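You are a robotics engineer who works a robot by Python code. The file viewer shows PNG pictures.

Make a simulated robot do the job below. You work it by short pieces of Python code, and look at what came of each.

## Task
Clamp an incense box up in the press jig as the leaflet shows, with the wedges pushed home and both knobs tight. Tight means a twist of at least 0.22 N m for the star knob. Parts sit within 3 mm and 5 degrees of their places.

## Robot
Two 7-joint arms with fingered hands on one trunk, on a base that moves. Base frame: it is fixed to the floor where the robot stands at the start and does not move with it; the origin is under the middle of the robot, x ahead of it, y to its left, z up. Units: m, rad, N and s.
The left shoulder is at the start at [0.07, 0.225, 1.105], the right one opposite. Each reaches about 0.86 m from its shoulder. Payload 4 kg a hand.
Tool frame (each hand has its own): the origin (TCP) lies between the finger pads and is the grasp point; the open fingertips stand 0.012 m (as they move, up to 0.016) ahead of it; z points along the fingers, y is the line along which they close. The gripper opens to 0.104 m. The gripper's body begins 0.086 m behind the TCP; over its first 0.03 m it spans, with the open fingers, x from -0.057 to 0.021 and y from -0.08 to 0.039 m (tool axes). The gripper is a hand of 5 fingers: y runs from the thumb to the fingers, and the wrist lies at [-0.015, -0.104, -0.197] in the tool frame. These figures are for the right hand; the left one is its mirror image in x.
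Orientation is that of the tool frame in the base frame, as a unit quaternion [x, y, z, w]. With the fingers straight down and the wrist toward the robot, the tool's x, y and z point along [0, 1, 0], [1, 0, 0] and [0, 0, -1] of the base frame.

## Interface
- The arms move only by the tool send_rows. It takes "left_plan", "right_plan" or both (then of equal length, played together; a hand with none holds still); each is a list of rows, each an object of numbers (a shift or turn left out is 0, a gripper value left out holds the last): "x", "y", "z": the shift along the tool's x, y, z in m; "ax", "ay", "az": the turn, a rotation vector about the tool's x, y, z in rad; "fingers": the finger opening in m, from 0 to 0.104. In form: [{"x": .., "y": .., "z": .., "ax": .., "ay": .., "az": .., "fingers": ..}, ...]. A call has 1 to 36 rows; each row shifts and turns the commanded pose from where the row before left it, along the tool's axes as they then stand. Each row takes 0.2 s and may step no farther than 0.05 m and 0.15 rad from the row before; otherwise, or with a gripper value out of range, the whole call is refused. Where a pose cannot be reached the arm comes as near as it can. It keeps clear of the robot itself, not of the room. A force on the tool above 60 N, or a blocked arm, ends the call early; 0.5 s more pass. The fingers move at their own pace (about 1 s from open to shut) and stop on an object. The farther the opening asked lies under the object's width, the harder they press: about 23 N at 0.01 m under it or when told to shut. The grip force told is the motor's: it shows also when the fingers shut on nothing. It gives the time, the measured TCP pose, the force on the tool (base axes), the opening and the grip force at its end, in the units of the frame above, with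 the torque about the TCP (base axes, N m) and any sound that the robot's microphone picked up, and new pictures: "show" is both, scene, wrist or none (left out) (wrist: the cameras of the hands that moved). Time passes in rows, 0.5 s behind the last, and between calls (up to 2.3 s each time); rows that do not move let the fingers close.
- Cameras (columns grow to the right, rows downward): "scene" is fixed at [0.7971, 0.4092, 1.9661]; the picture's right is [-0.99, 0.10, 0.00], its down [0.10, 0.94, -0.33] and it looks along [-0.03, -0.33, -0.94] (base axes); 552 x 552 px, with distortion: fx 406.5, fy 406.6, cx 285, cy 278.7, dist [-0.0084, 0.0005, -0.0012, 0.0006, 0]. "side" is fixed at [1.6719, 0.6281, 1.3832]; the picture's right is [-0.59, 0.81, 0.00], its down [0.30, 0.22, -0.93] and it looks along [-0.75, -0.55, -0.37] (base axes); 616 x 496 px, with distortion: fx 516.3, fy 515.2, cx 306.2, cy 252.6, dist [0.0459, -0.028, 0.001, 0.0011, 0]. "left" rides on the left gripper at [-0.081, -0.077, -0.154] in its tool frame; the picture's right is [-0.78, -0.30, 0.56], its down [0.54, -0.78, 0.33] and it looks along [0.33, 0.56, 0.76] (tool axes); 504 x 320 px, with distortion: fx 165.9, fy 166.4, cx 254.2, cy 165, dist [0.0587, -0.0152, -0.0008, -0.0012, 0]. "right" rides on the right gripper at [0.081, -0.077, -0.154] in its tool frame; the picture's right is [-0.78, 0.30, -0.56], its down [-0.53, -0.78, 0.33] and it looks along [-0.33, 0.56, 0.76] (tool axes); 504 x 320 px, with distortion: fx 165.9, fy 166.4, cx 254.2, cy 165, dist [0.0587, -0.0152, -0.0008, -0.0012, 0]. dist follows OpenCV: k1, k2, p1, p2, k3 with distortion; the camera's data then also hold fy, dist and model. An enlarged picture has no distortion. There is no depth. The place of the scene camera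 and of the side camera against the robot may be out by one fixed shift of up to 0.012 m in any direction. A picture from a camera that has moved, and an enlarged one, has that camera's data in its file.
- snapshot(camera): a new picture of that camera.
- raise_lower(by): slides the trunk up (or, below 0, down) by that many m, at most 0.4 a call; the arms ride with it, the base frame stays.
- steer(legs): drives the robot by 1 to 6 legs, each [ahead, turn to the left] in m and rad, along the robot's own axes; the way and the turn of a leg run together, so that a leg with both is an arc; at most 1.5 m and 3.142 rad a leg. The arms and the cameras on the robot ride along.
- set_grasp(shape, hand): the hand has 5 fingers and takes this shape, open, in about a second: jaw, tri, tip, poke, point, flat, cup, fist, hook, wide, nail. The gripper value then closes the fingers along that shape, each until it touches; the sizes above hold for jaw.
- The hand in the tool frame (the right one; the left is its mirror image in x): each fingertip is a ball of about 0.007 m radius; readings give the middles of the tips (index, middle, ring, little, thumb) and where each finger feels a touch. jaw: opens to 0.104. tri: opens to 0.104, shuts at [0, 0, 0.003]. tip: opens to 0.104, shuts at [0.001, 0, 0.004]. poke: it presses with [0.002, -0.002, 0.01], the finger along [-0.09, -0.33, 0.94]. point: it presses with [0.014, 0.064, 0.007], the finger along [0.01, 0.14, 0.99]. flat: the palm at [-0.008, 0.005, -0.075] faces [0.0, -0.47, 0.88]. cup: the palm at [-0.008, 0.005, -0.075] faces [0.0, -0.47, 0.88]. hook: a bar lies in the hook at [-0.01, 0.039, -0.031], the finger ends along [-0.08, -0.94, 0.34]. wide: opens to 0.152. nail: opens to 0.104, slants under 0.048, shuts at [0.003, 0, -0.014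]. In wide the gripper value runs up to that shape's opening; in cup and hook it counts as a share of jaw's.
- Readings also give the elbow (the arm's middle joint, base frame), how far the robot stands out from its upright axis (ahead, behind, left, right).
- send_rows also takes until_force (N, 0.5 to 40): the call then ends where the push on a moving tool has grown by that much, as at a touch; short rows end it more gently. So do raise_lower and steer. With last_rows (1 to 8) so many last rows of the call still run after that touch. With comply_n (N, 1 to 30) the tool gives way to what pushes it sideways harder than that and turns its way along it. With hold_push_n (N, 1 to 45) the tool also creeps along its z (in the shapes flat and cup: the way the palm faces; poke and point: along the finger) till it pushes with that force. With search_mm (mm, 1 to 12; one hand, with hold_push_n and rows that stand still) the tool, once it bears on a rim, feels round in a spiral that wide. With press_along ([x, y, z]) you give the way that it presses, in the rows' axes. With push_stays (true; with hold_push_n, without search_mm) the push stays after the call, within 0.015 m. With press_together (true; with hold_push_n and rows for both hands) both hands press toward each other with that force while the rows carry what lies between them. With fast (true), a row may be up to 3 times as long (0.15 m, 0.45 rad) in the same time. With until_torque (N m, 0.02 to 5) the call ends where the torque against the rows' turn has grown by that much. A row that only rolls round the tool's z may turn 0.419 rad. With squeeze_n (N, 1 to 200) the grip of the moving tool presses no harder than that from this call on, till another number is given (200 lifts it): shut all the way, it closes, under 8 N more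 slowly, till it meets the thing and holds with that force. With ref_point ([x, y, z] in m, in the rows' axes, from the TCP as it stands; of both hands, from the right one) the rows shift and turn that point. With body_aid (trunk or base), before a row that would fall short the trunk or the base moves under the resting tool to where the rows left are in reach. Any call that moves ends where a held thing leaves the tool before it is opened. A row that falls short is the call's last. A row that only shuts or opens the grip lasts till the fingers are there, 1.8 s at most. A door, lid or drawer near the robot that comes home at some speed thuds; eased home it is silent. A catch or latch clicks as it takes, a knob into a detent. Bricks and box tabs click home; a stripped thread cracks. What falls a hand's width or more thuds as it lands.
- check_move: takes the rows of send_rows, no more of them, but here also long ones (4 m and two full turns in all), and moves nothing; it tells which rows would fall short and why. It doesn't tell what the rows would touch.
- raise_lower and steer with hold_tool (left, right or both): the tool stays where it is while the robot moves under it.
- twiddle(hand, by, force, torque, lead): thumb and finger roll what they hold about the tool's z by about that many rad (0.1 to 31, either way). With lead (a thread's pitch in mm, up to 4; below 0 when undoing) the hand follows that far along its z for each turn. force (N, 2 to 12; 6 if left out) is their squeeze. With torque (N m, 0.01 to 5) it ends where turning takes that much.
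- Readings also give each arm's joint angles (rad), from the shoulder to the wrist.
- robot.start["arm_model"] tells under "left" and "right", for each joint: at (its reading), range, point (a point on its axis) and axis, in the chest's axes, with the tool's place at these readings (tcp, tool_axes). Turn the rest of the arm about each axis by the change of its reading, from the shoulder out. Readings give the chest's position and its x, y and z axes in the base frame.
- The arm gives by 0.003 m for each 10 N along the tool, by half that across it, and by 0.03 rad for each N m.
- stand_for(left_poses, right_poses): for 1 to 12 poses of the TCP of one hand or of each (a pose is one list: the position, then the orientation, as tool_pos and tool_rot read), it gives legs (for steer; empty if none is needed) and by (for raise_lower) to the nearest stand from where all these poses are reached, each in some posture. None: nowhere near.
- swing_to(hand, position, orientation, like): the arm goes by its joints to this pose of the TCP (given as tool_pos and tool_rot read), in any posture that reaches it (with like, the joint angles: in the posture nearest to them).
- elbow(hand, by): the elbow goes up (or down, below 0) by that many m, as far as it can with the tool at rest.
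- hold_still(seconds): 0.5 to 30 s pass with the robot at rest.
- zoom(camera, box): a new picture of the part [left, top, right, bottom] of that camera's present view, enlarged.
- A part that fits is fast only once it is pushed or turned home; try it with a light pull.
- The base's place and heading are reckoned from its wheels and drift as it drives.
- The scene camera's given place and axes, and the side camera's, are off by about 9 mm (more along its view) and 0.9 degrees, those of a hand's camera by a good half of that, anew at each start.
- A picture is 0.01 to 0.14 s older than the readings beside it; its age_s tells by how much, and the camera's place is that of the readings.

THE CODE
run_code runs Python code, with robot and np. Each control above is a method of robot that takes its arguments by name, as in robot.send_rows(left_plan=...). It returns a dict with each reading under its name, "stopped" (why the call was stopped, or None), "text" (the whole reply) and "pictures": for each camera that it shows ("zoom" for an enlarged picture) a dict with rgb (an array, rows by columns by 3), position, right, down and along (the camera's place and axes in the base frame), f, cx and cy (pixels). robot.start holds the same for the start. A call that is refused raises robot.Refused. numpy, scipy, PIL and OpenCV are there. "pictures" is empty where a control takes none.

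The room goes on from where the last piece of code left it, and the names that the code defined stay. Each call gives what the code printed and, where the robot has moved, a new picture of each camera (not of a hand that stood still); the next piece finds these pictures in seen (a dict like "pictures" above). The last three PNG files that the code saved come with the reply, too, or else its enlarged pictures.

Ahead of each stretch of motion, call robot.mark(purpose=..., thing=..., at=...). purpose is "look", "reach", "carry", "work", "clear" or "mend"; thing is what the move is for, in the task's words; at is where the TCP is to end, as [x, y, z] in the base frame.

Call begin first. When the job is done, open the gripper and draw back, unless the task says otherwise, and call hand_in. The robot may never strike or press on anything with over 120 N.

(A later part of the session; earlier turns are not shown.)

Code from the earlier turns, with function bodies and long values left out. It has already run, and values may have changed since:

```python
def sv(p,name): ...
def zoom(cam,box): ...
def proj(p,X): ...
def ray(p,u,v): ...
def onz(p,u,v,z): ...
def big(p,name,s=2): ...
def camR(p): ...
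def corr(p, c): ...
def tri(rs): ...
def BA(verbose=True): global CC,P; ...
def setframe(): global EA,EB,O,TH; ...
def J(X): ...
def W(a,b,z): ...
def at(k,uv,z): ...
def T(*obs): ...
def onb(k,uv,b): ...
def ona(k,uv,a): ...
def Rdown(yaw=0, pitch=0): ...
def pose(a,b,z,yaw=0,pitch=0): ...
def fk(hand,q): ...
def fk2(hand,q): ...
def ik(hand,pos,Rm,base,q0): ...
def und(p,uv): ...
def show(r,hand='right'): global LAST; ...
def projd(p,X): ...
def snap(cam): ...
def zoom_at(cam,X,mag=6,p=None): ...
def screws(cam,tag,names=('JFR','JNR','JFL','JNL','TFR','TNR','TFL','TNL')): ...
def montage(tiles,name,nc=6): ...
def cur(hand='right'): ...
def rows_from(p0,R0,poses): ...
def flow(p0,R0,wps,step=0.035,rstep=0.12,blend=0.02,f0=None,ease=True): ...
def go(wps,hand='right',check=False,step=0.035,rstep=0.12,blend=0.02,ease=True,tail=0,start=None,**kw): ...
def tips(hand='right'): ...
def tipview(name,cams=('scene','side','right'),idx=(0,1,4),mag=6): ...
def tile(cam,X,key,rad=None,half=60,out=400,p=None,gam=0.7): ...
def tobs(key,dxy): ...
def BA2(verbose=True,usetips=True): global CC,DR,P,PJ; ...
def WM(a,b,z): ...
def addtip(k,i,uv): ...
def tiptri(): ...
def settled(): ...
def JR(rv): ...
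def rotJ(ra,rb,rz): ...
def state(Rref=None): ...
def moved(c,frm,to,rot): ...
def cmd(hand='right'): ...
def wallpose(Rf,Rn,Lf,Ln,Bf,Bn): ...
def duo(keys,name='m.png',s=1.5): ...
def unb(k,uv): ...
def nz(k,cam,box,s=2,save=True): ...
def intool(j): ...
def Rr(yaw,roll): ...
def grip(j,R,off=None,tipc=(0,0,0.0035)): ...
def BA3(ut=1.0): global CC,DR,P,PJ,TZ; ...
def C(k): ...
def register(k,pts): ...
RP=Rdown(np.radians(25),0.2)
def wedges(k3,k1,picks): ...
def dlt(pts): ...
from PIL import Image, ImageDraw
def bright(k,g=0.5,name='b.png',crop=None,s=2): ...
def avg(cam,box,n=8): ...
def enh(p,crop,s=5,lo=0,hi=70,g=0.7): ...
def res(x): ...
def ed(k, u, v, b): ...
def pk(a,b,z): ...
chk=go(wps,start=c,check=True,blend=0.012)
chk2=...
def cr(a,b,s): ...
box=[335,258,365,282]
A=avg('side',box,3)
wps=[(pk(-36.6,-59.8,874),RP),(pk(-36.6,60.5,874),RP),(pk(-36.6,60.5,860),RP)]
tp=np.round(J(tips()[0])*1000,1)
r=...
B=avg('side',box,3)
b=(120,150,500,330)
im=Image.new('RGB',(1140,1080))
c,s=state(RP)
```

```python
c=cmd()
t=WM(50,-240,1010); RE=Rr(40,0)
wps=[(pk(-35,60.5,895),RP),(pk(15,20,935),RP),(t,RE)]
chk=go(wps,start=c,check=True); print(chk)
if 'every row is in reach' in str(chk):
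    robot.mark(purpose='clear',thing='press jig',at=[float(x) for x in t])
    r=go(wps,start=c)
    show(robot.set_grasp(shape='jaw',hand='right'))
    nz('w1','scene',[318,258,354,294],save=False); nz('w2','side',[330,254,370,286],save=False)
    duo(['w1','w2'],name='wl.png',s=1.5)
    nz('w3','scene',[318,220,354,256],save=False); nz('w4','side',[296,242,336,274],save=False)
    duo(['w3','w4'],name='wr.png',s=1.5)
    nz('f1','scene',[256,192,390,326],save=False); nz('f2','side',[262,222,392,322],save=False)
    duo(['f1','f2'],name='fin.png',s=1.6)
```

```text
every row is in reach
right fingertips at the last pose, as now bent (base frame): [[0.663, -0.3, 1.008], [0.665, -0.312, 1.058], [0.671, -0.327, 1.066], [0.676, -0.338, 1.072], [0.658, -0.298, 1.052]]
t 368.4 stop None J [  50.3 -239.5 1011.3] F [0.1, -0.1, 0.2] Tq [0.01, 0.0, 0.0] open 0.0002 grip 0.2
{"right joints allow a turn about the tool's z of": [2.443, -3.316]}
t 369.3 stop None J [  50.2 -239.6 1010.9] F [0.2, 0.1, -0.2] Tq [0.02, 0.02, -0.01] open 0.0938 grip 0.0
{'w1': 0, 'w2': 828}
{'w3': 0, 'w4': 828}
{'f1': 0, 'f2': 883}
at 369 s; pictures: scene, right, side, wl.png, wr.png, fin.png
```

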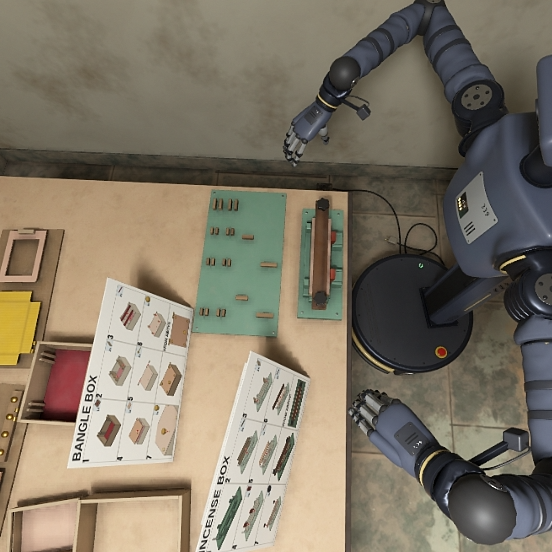

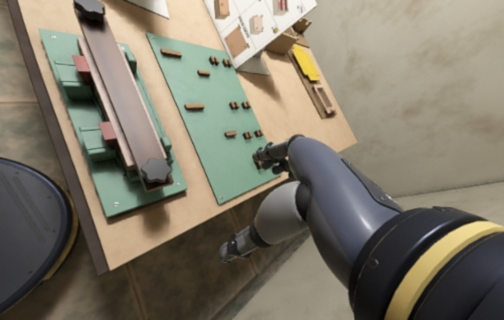

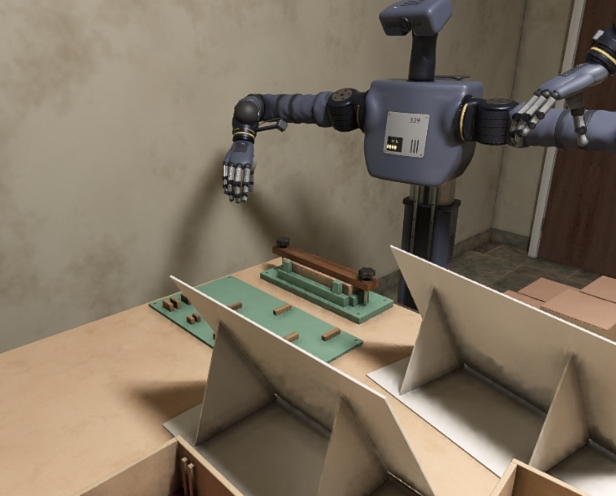

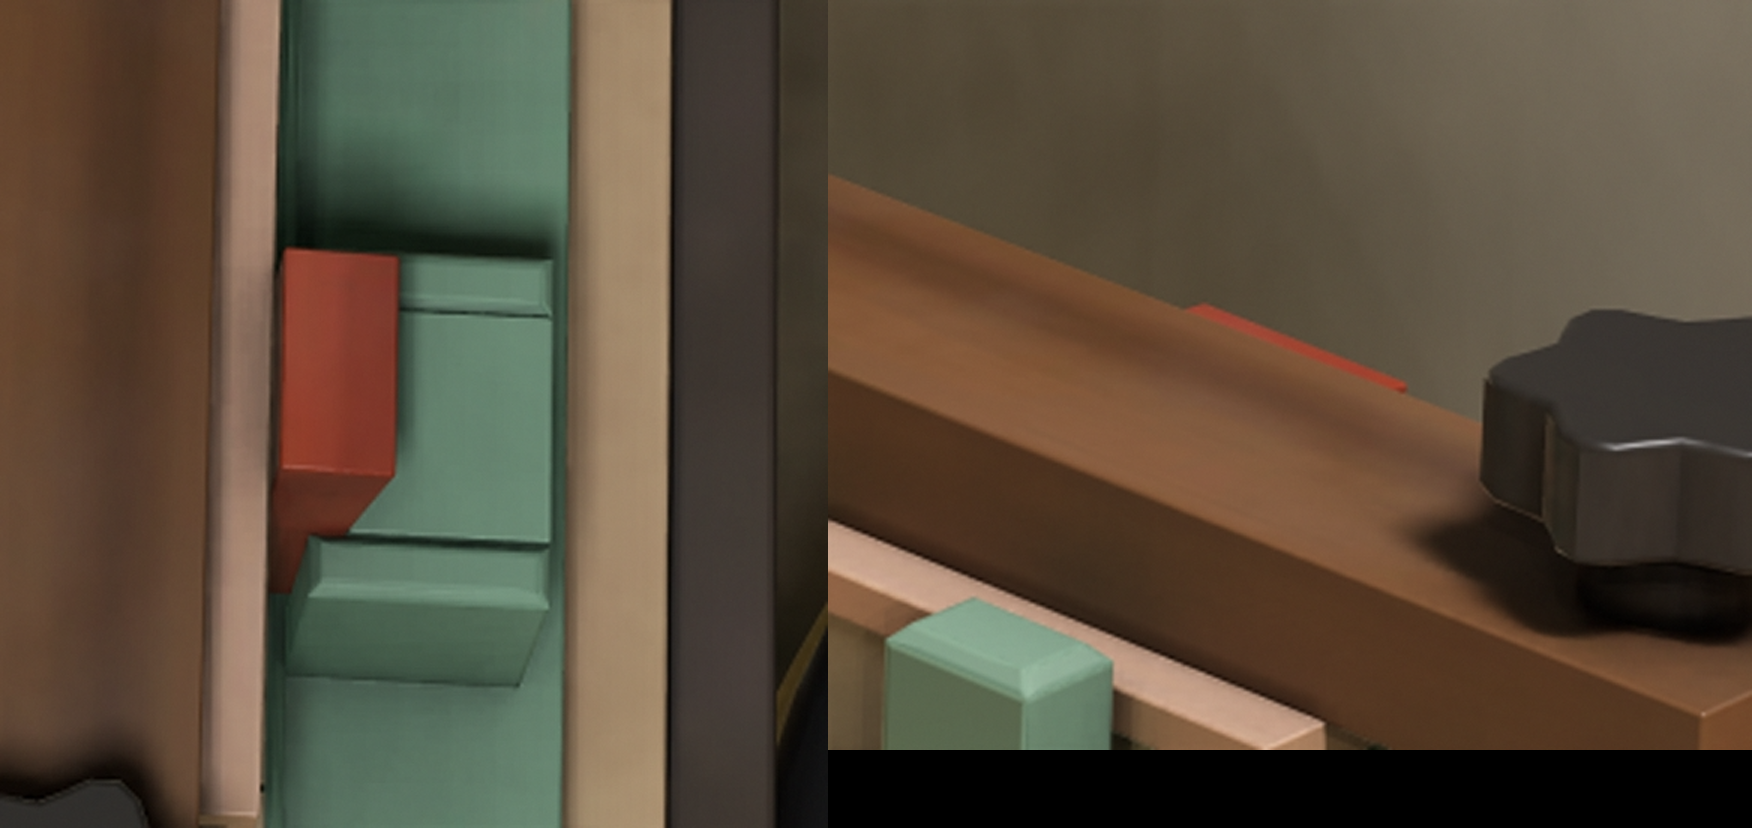

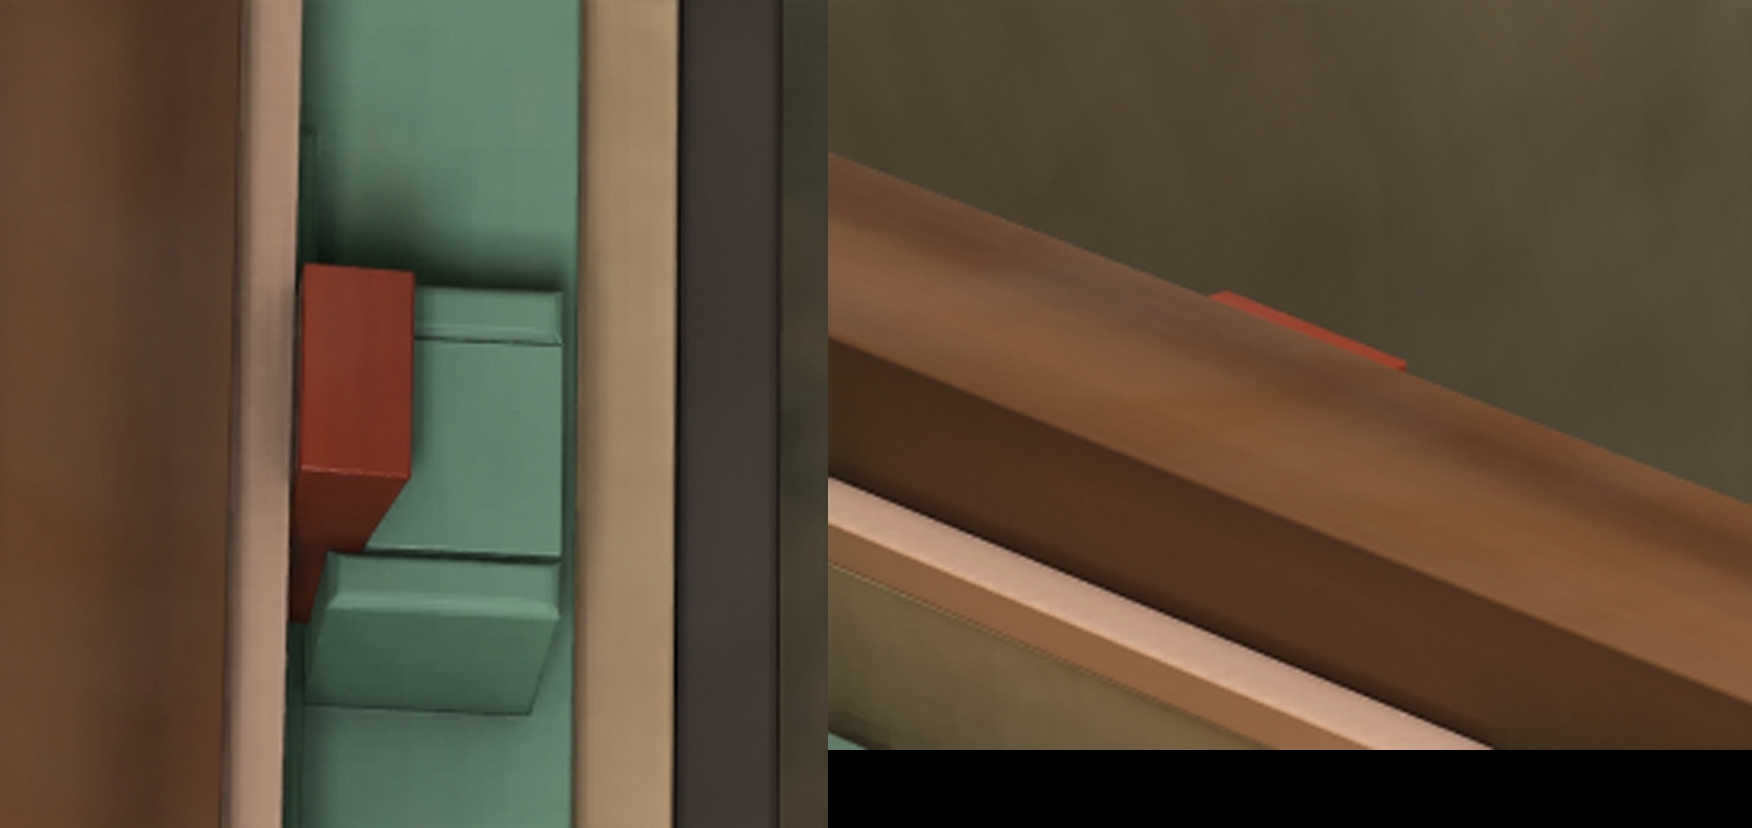

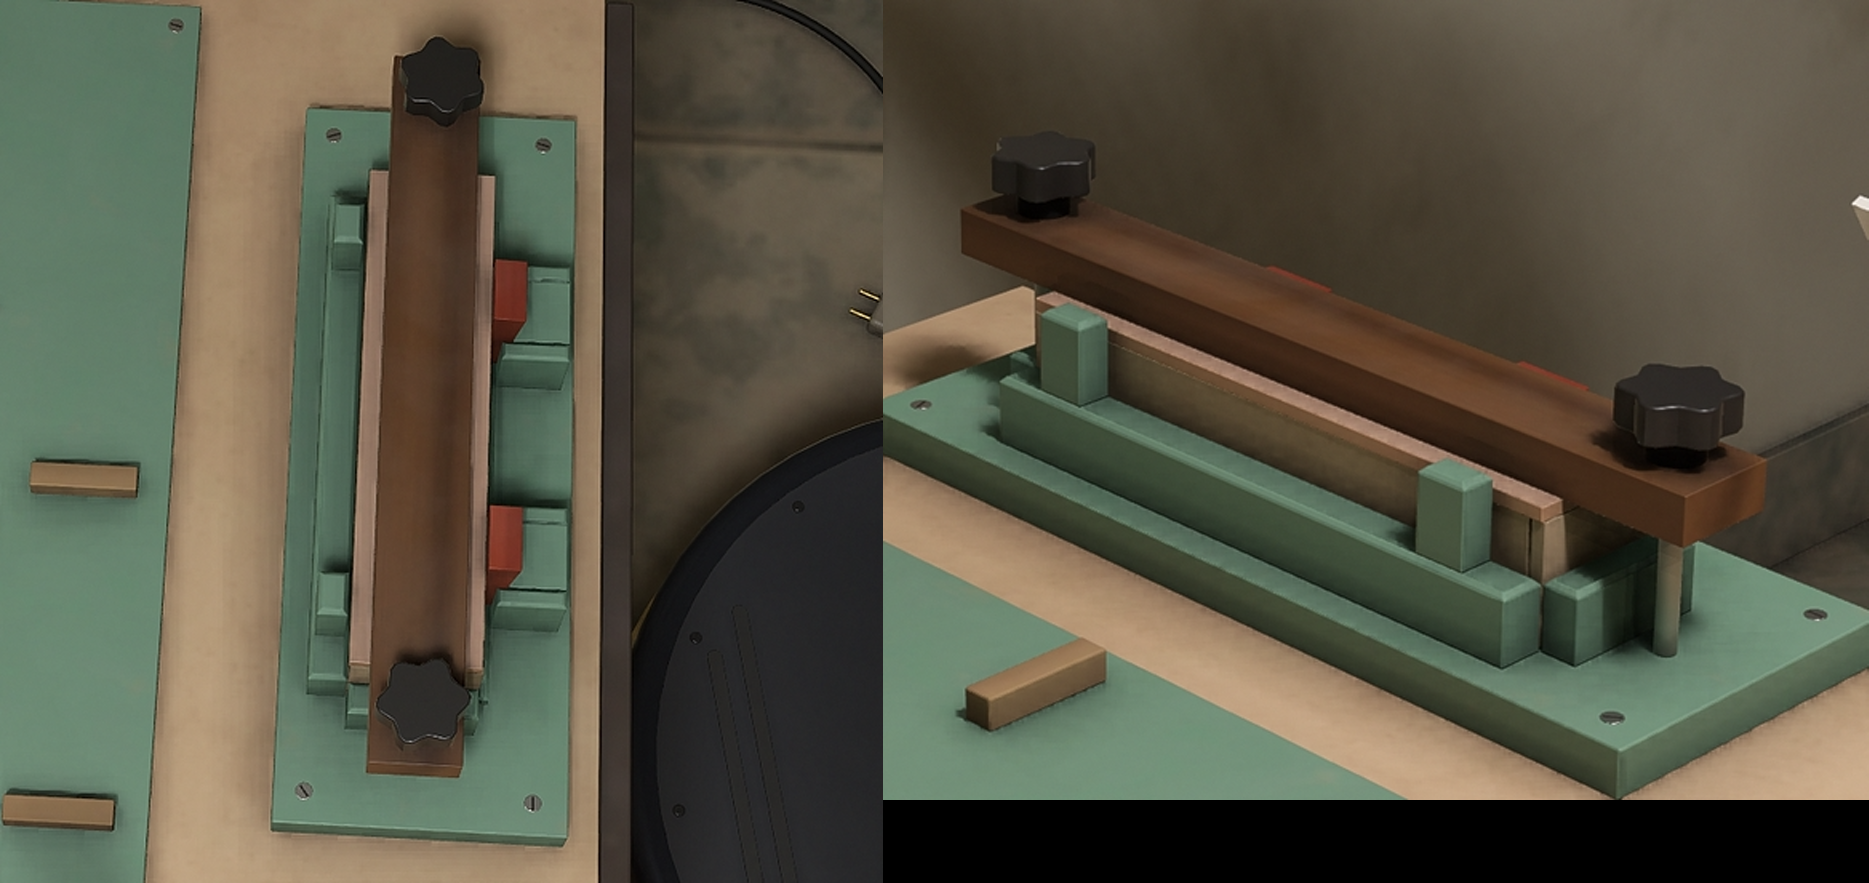

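```python
print('panel',[np.round(at('f1',uv,0.8487),1) for uv in [(371,171),(495,177),(349,661),(483,667)]])
print('wedge L',T(('w1',(398,258)),('w2',(1204,304))),T(('w1',(395,475)),('w2',(1407,386))))
print('wedge R',T(('w3',(414,272)),('w4',(1227,291))),T(('w3',(410,478)),('w4',(1406,364))))
im=Image.new('RGB',(1232,552+496))
for i,src in enumerate((robot.start['pictures'],seen)):
    im.paste(Image.fromarray(src['scene']['rgb']),(616*i,0)); im.paste(Image.fromarray(src['side']['rgb']),(616*i,552))
im.save('cmp.png')
```

```text
panel [array([  28.7, -119.6,  848.7]), array([ -28.7, -119.5,  848.7]), array([ 29.7, 119.1, 848.7]), array([-28.4, 118.6, 848.7])]
wedge L (array([-43.7,  46. , 854.2]), array([0.1, 0.1])) (array([-44. ,  75.2, 853.5]), array([0.1, 0.1]))
wedge R (array([-43.8, -74.1, 854.2]), array([0.1, 0.1])) (array([-43.8, -44.7, 853.6]), array([0.1, 0.1]))
at 369 s; pictures: cmp.png
```

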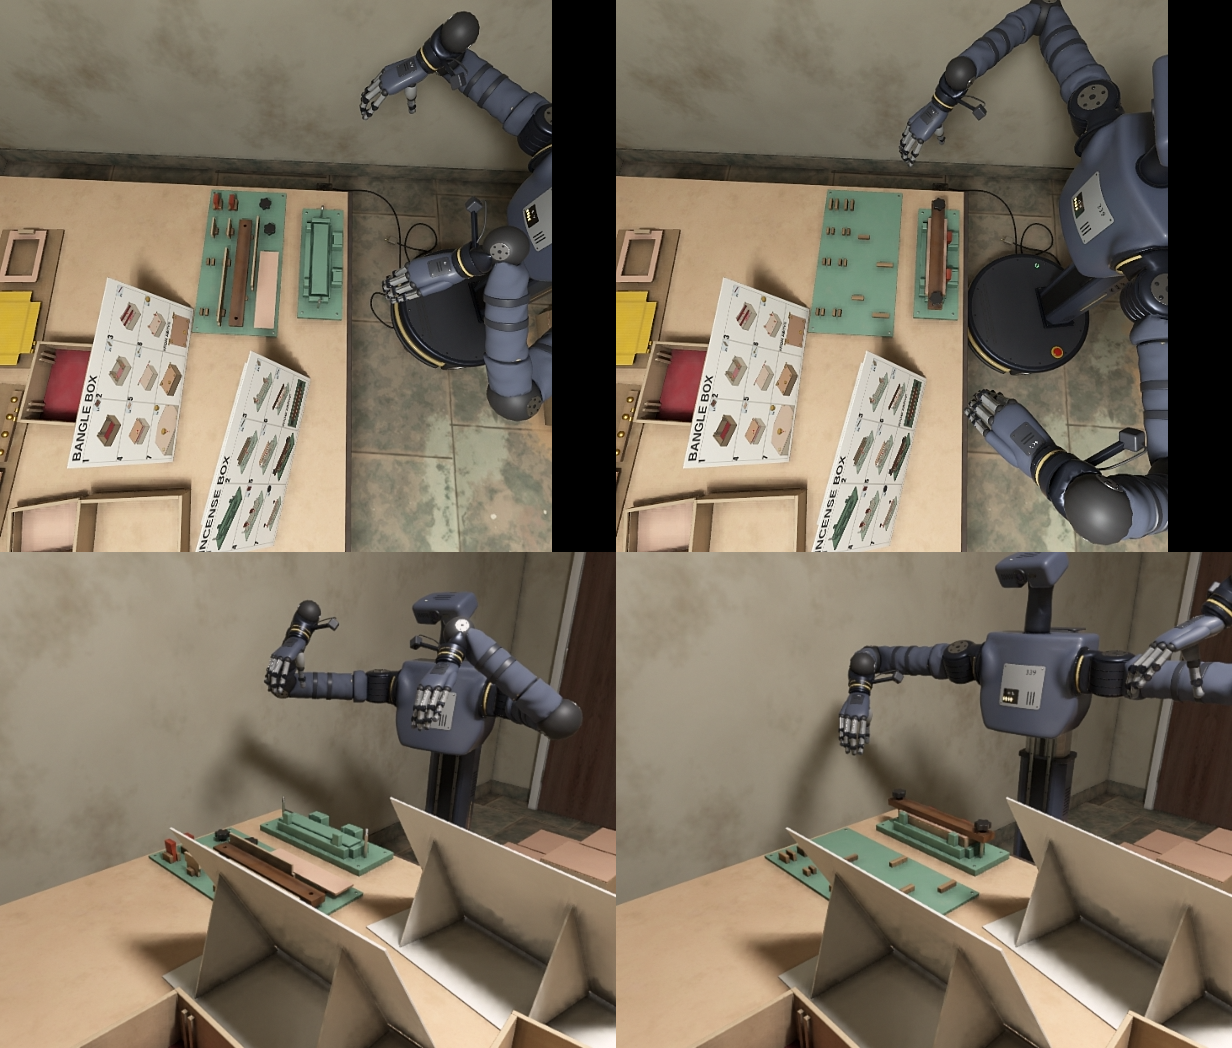

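Request:
hand_in()

```text
Handed in.
```

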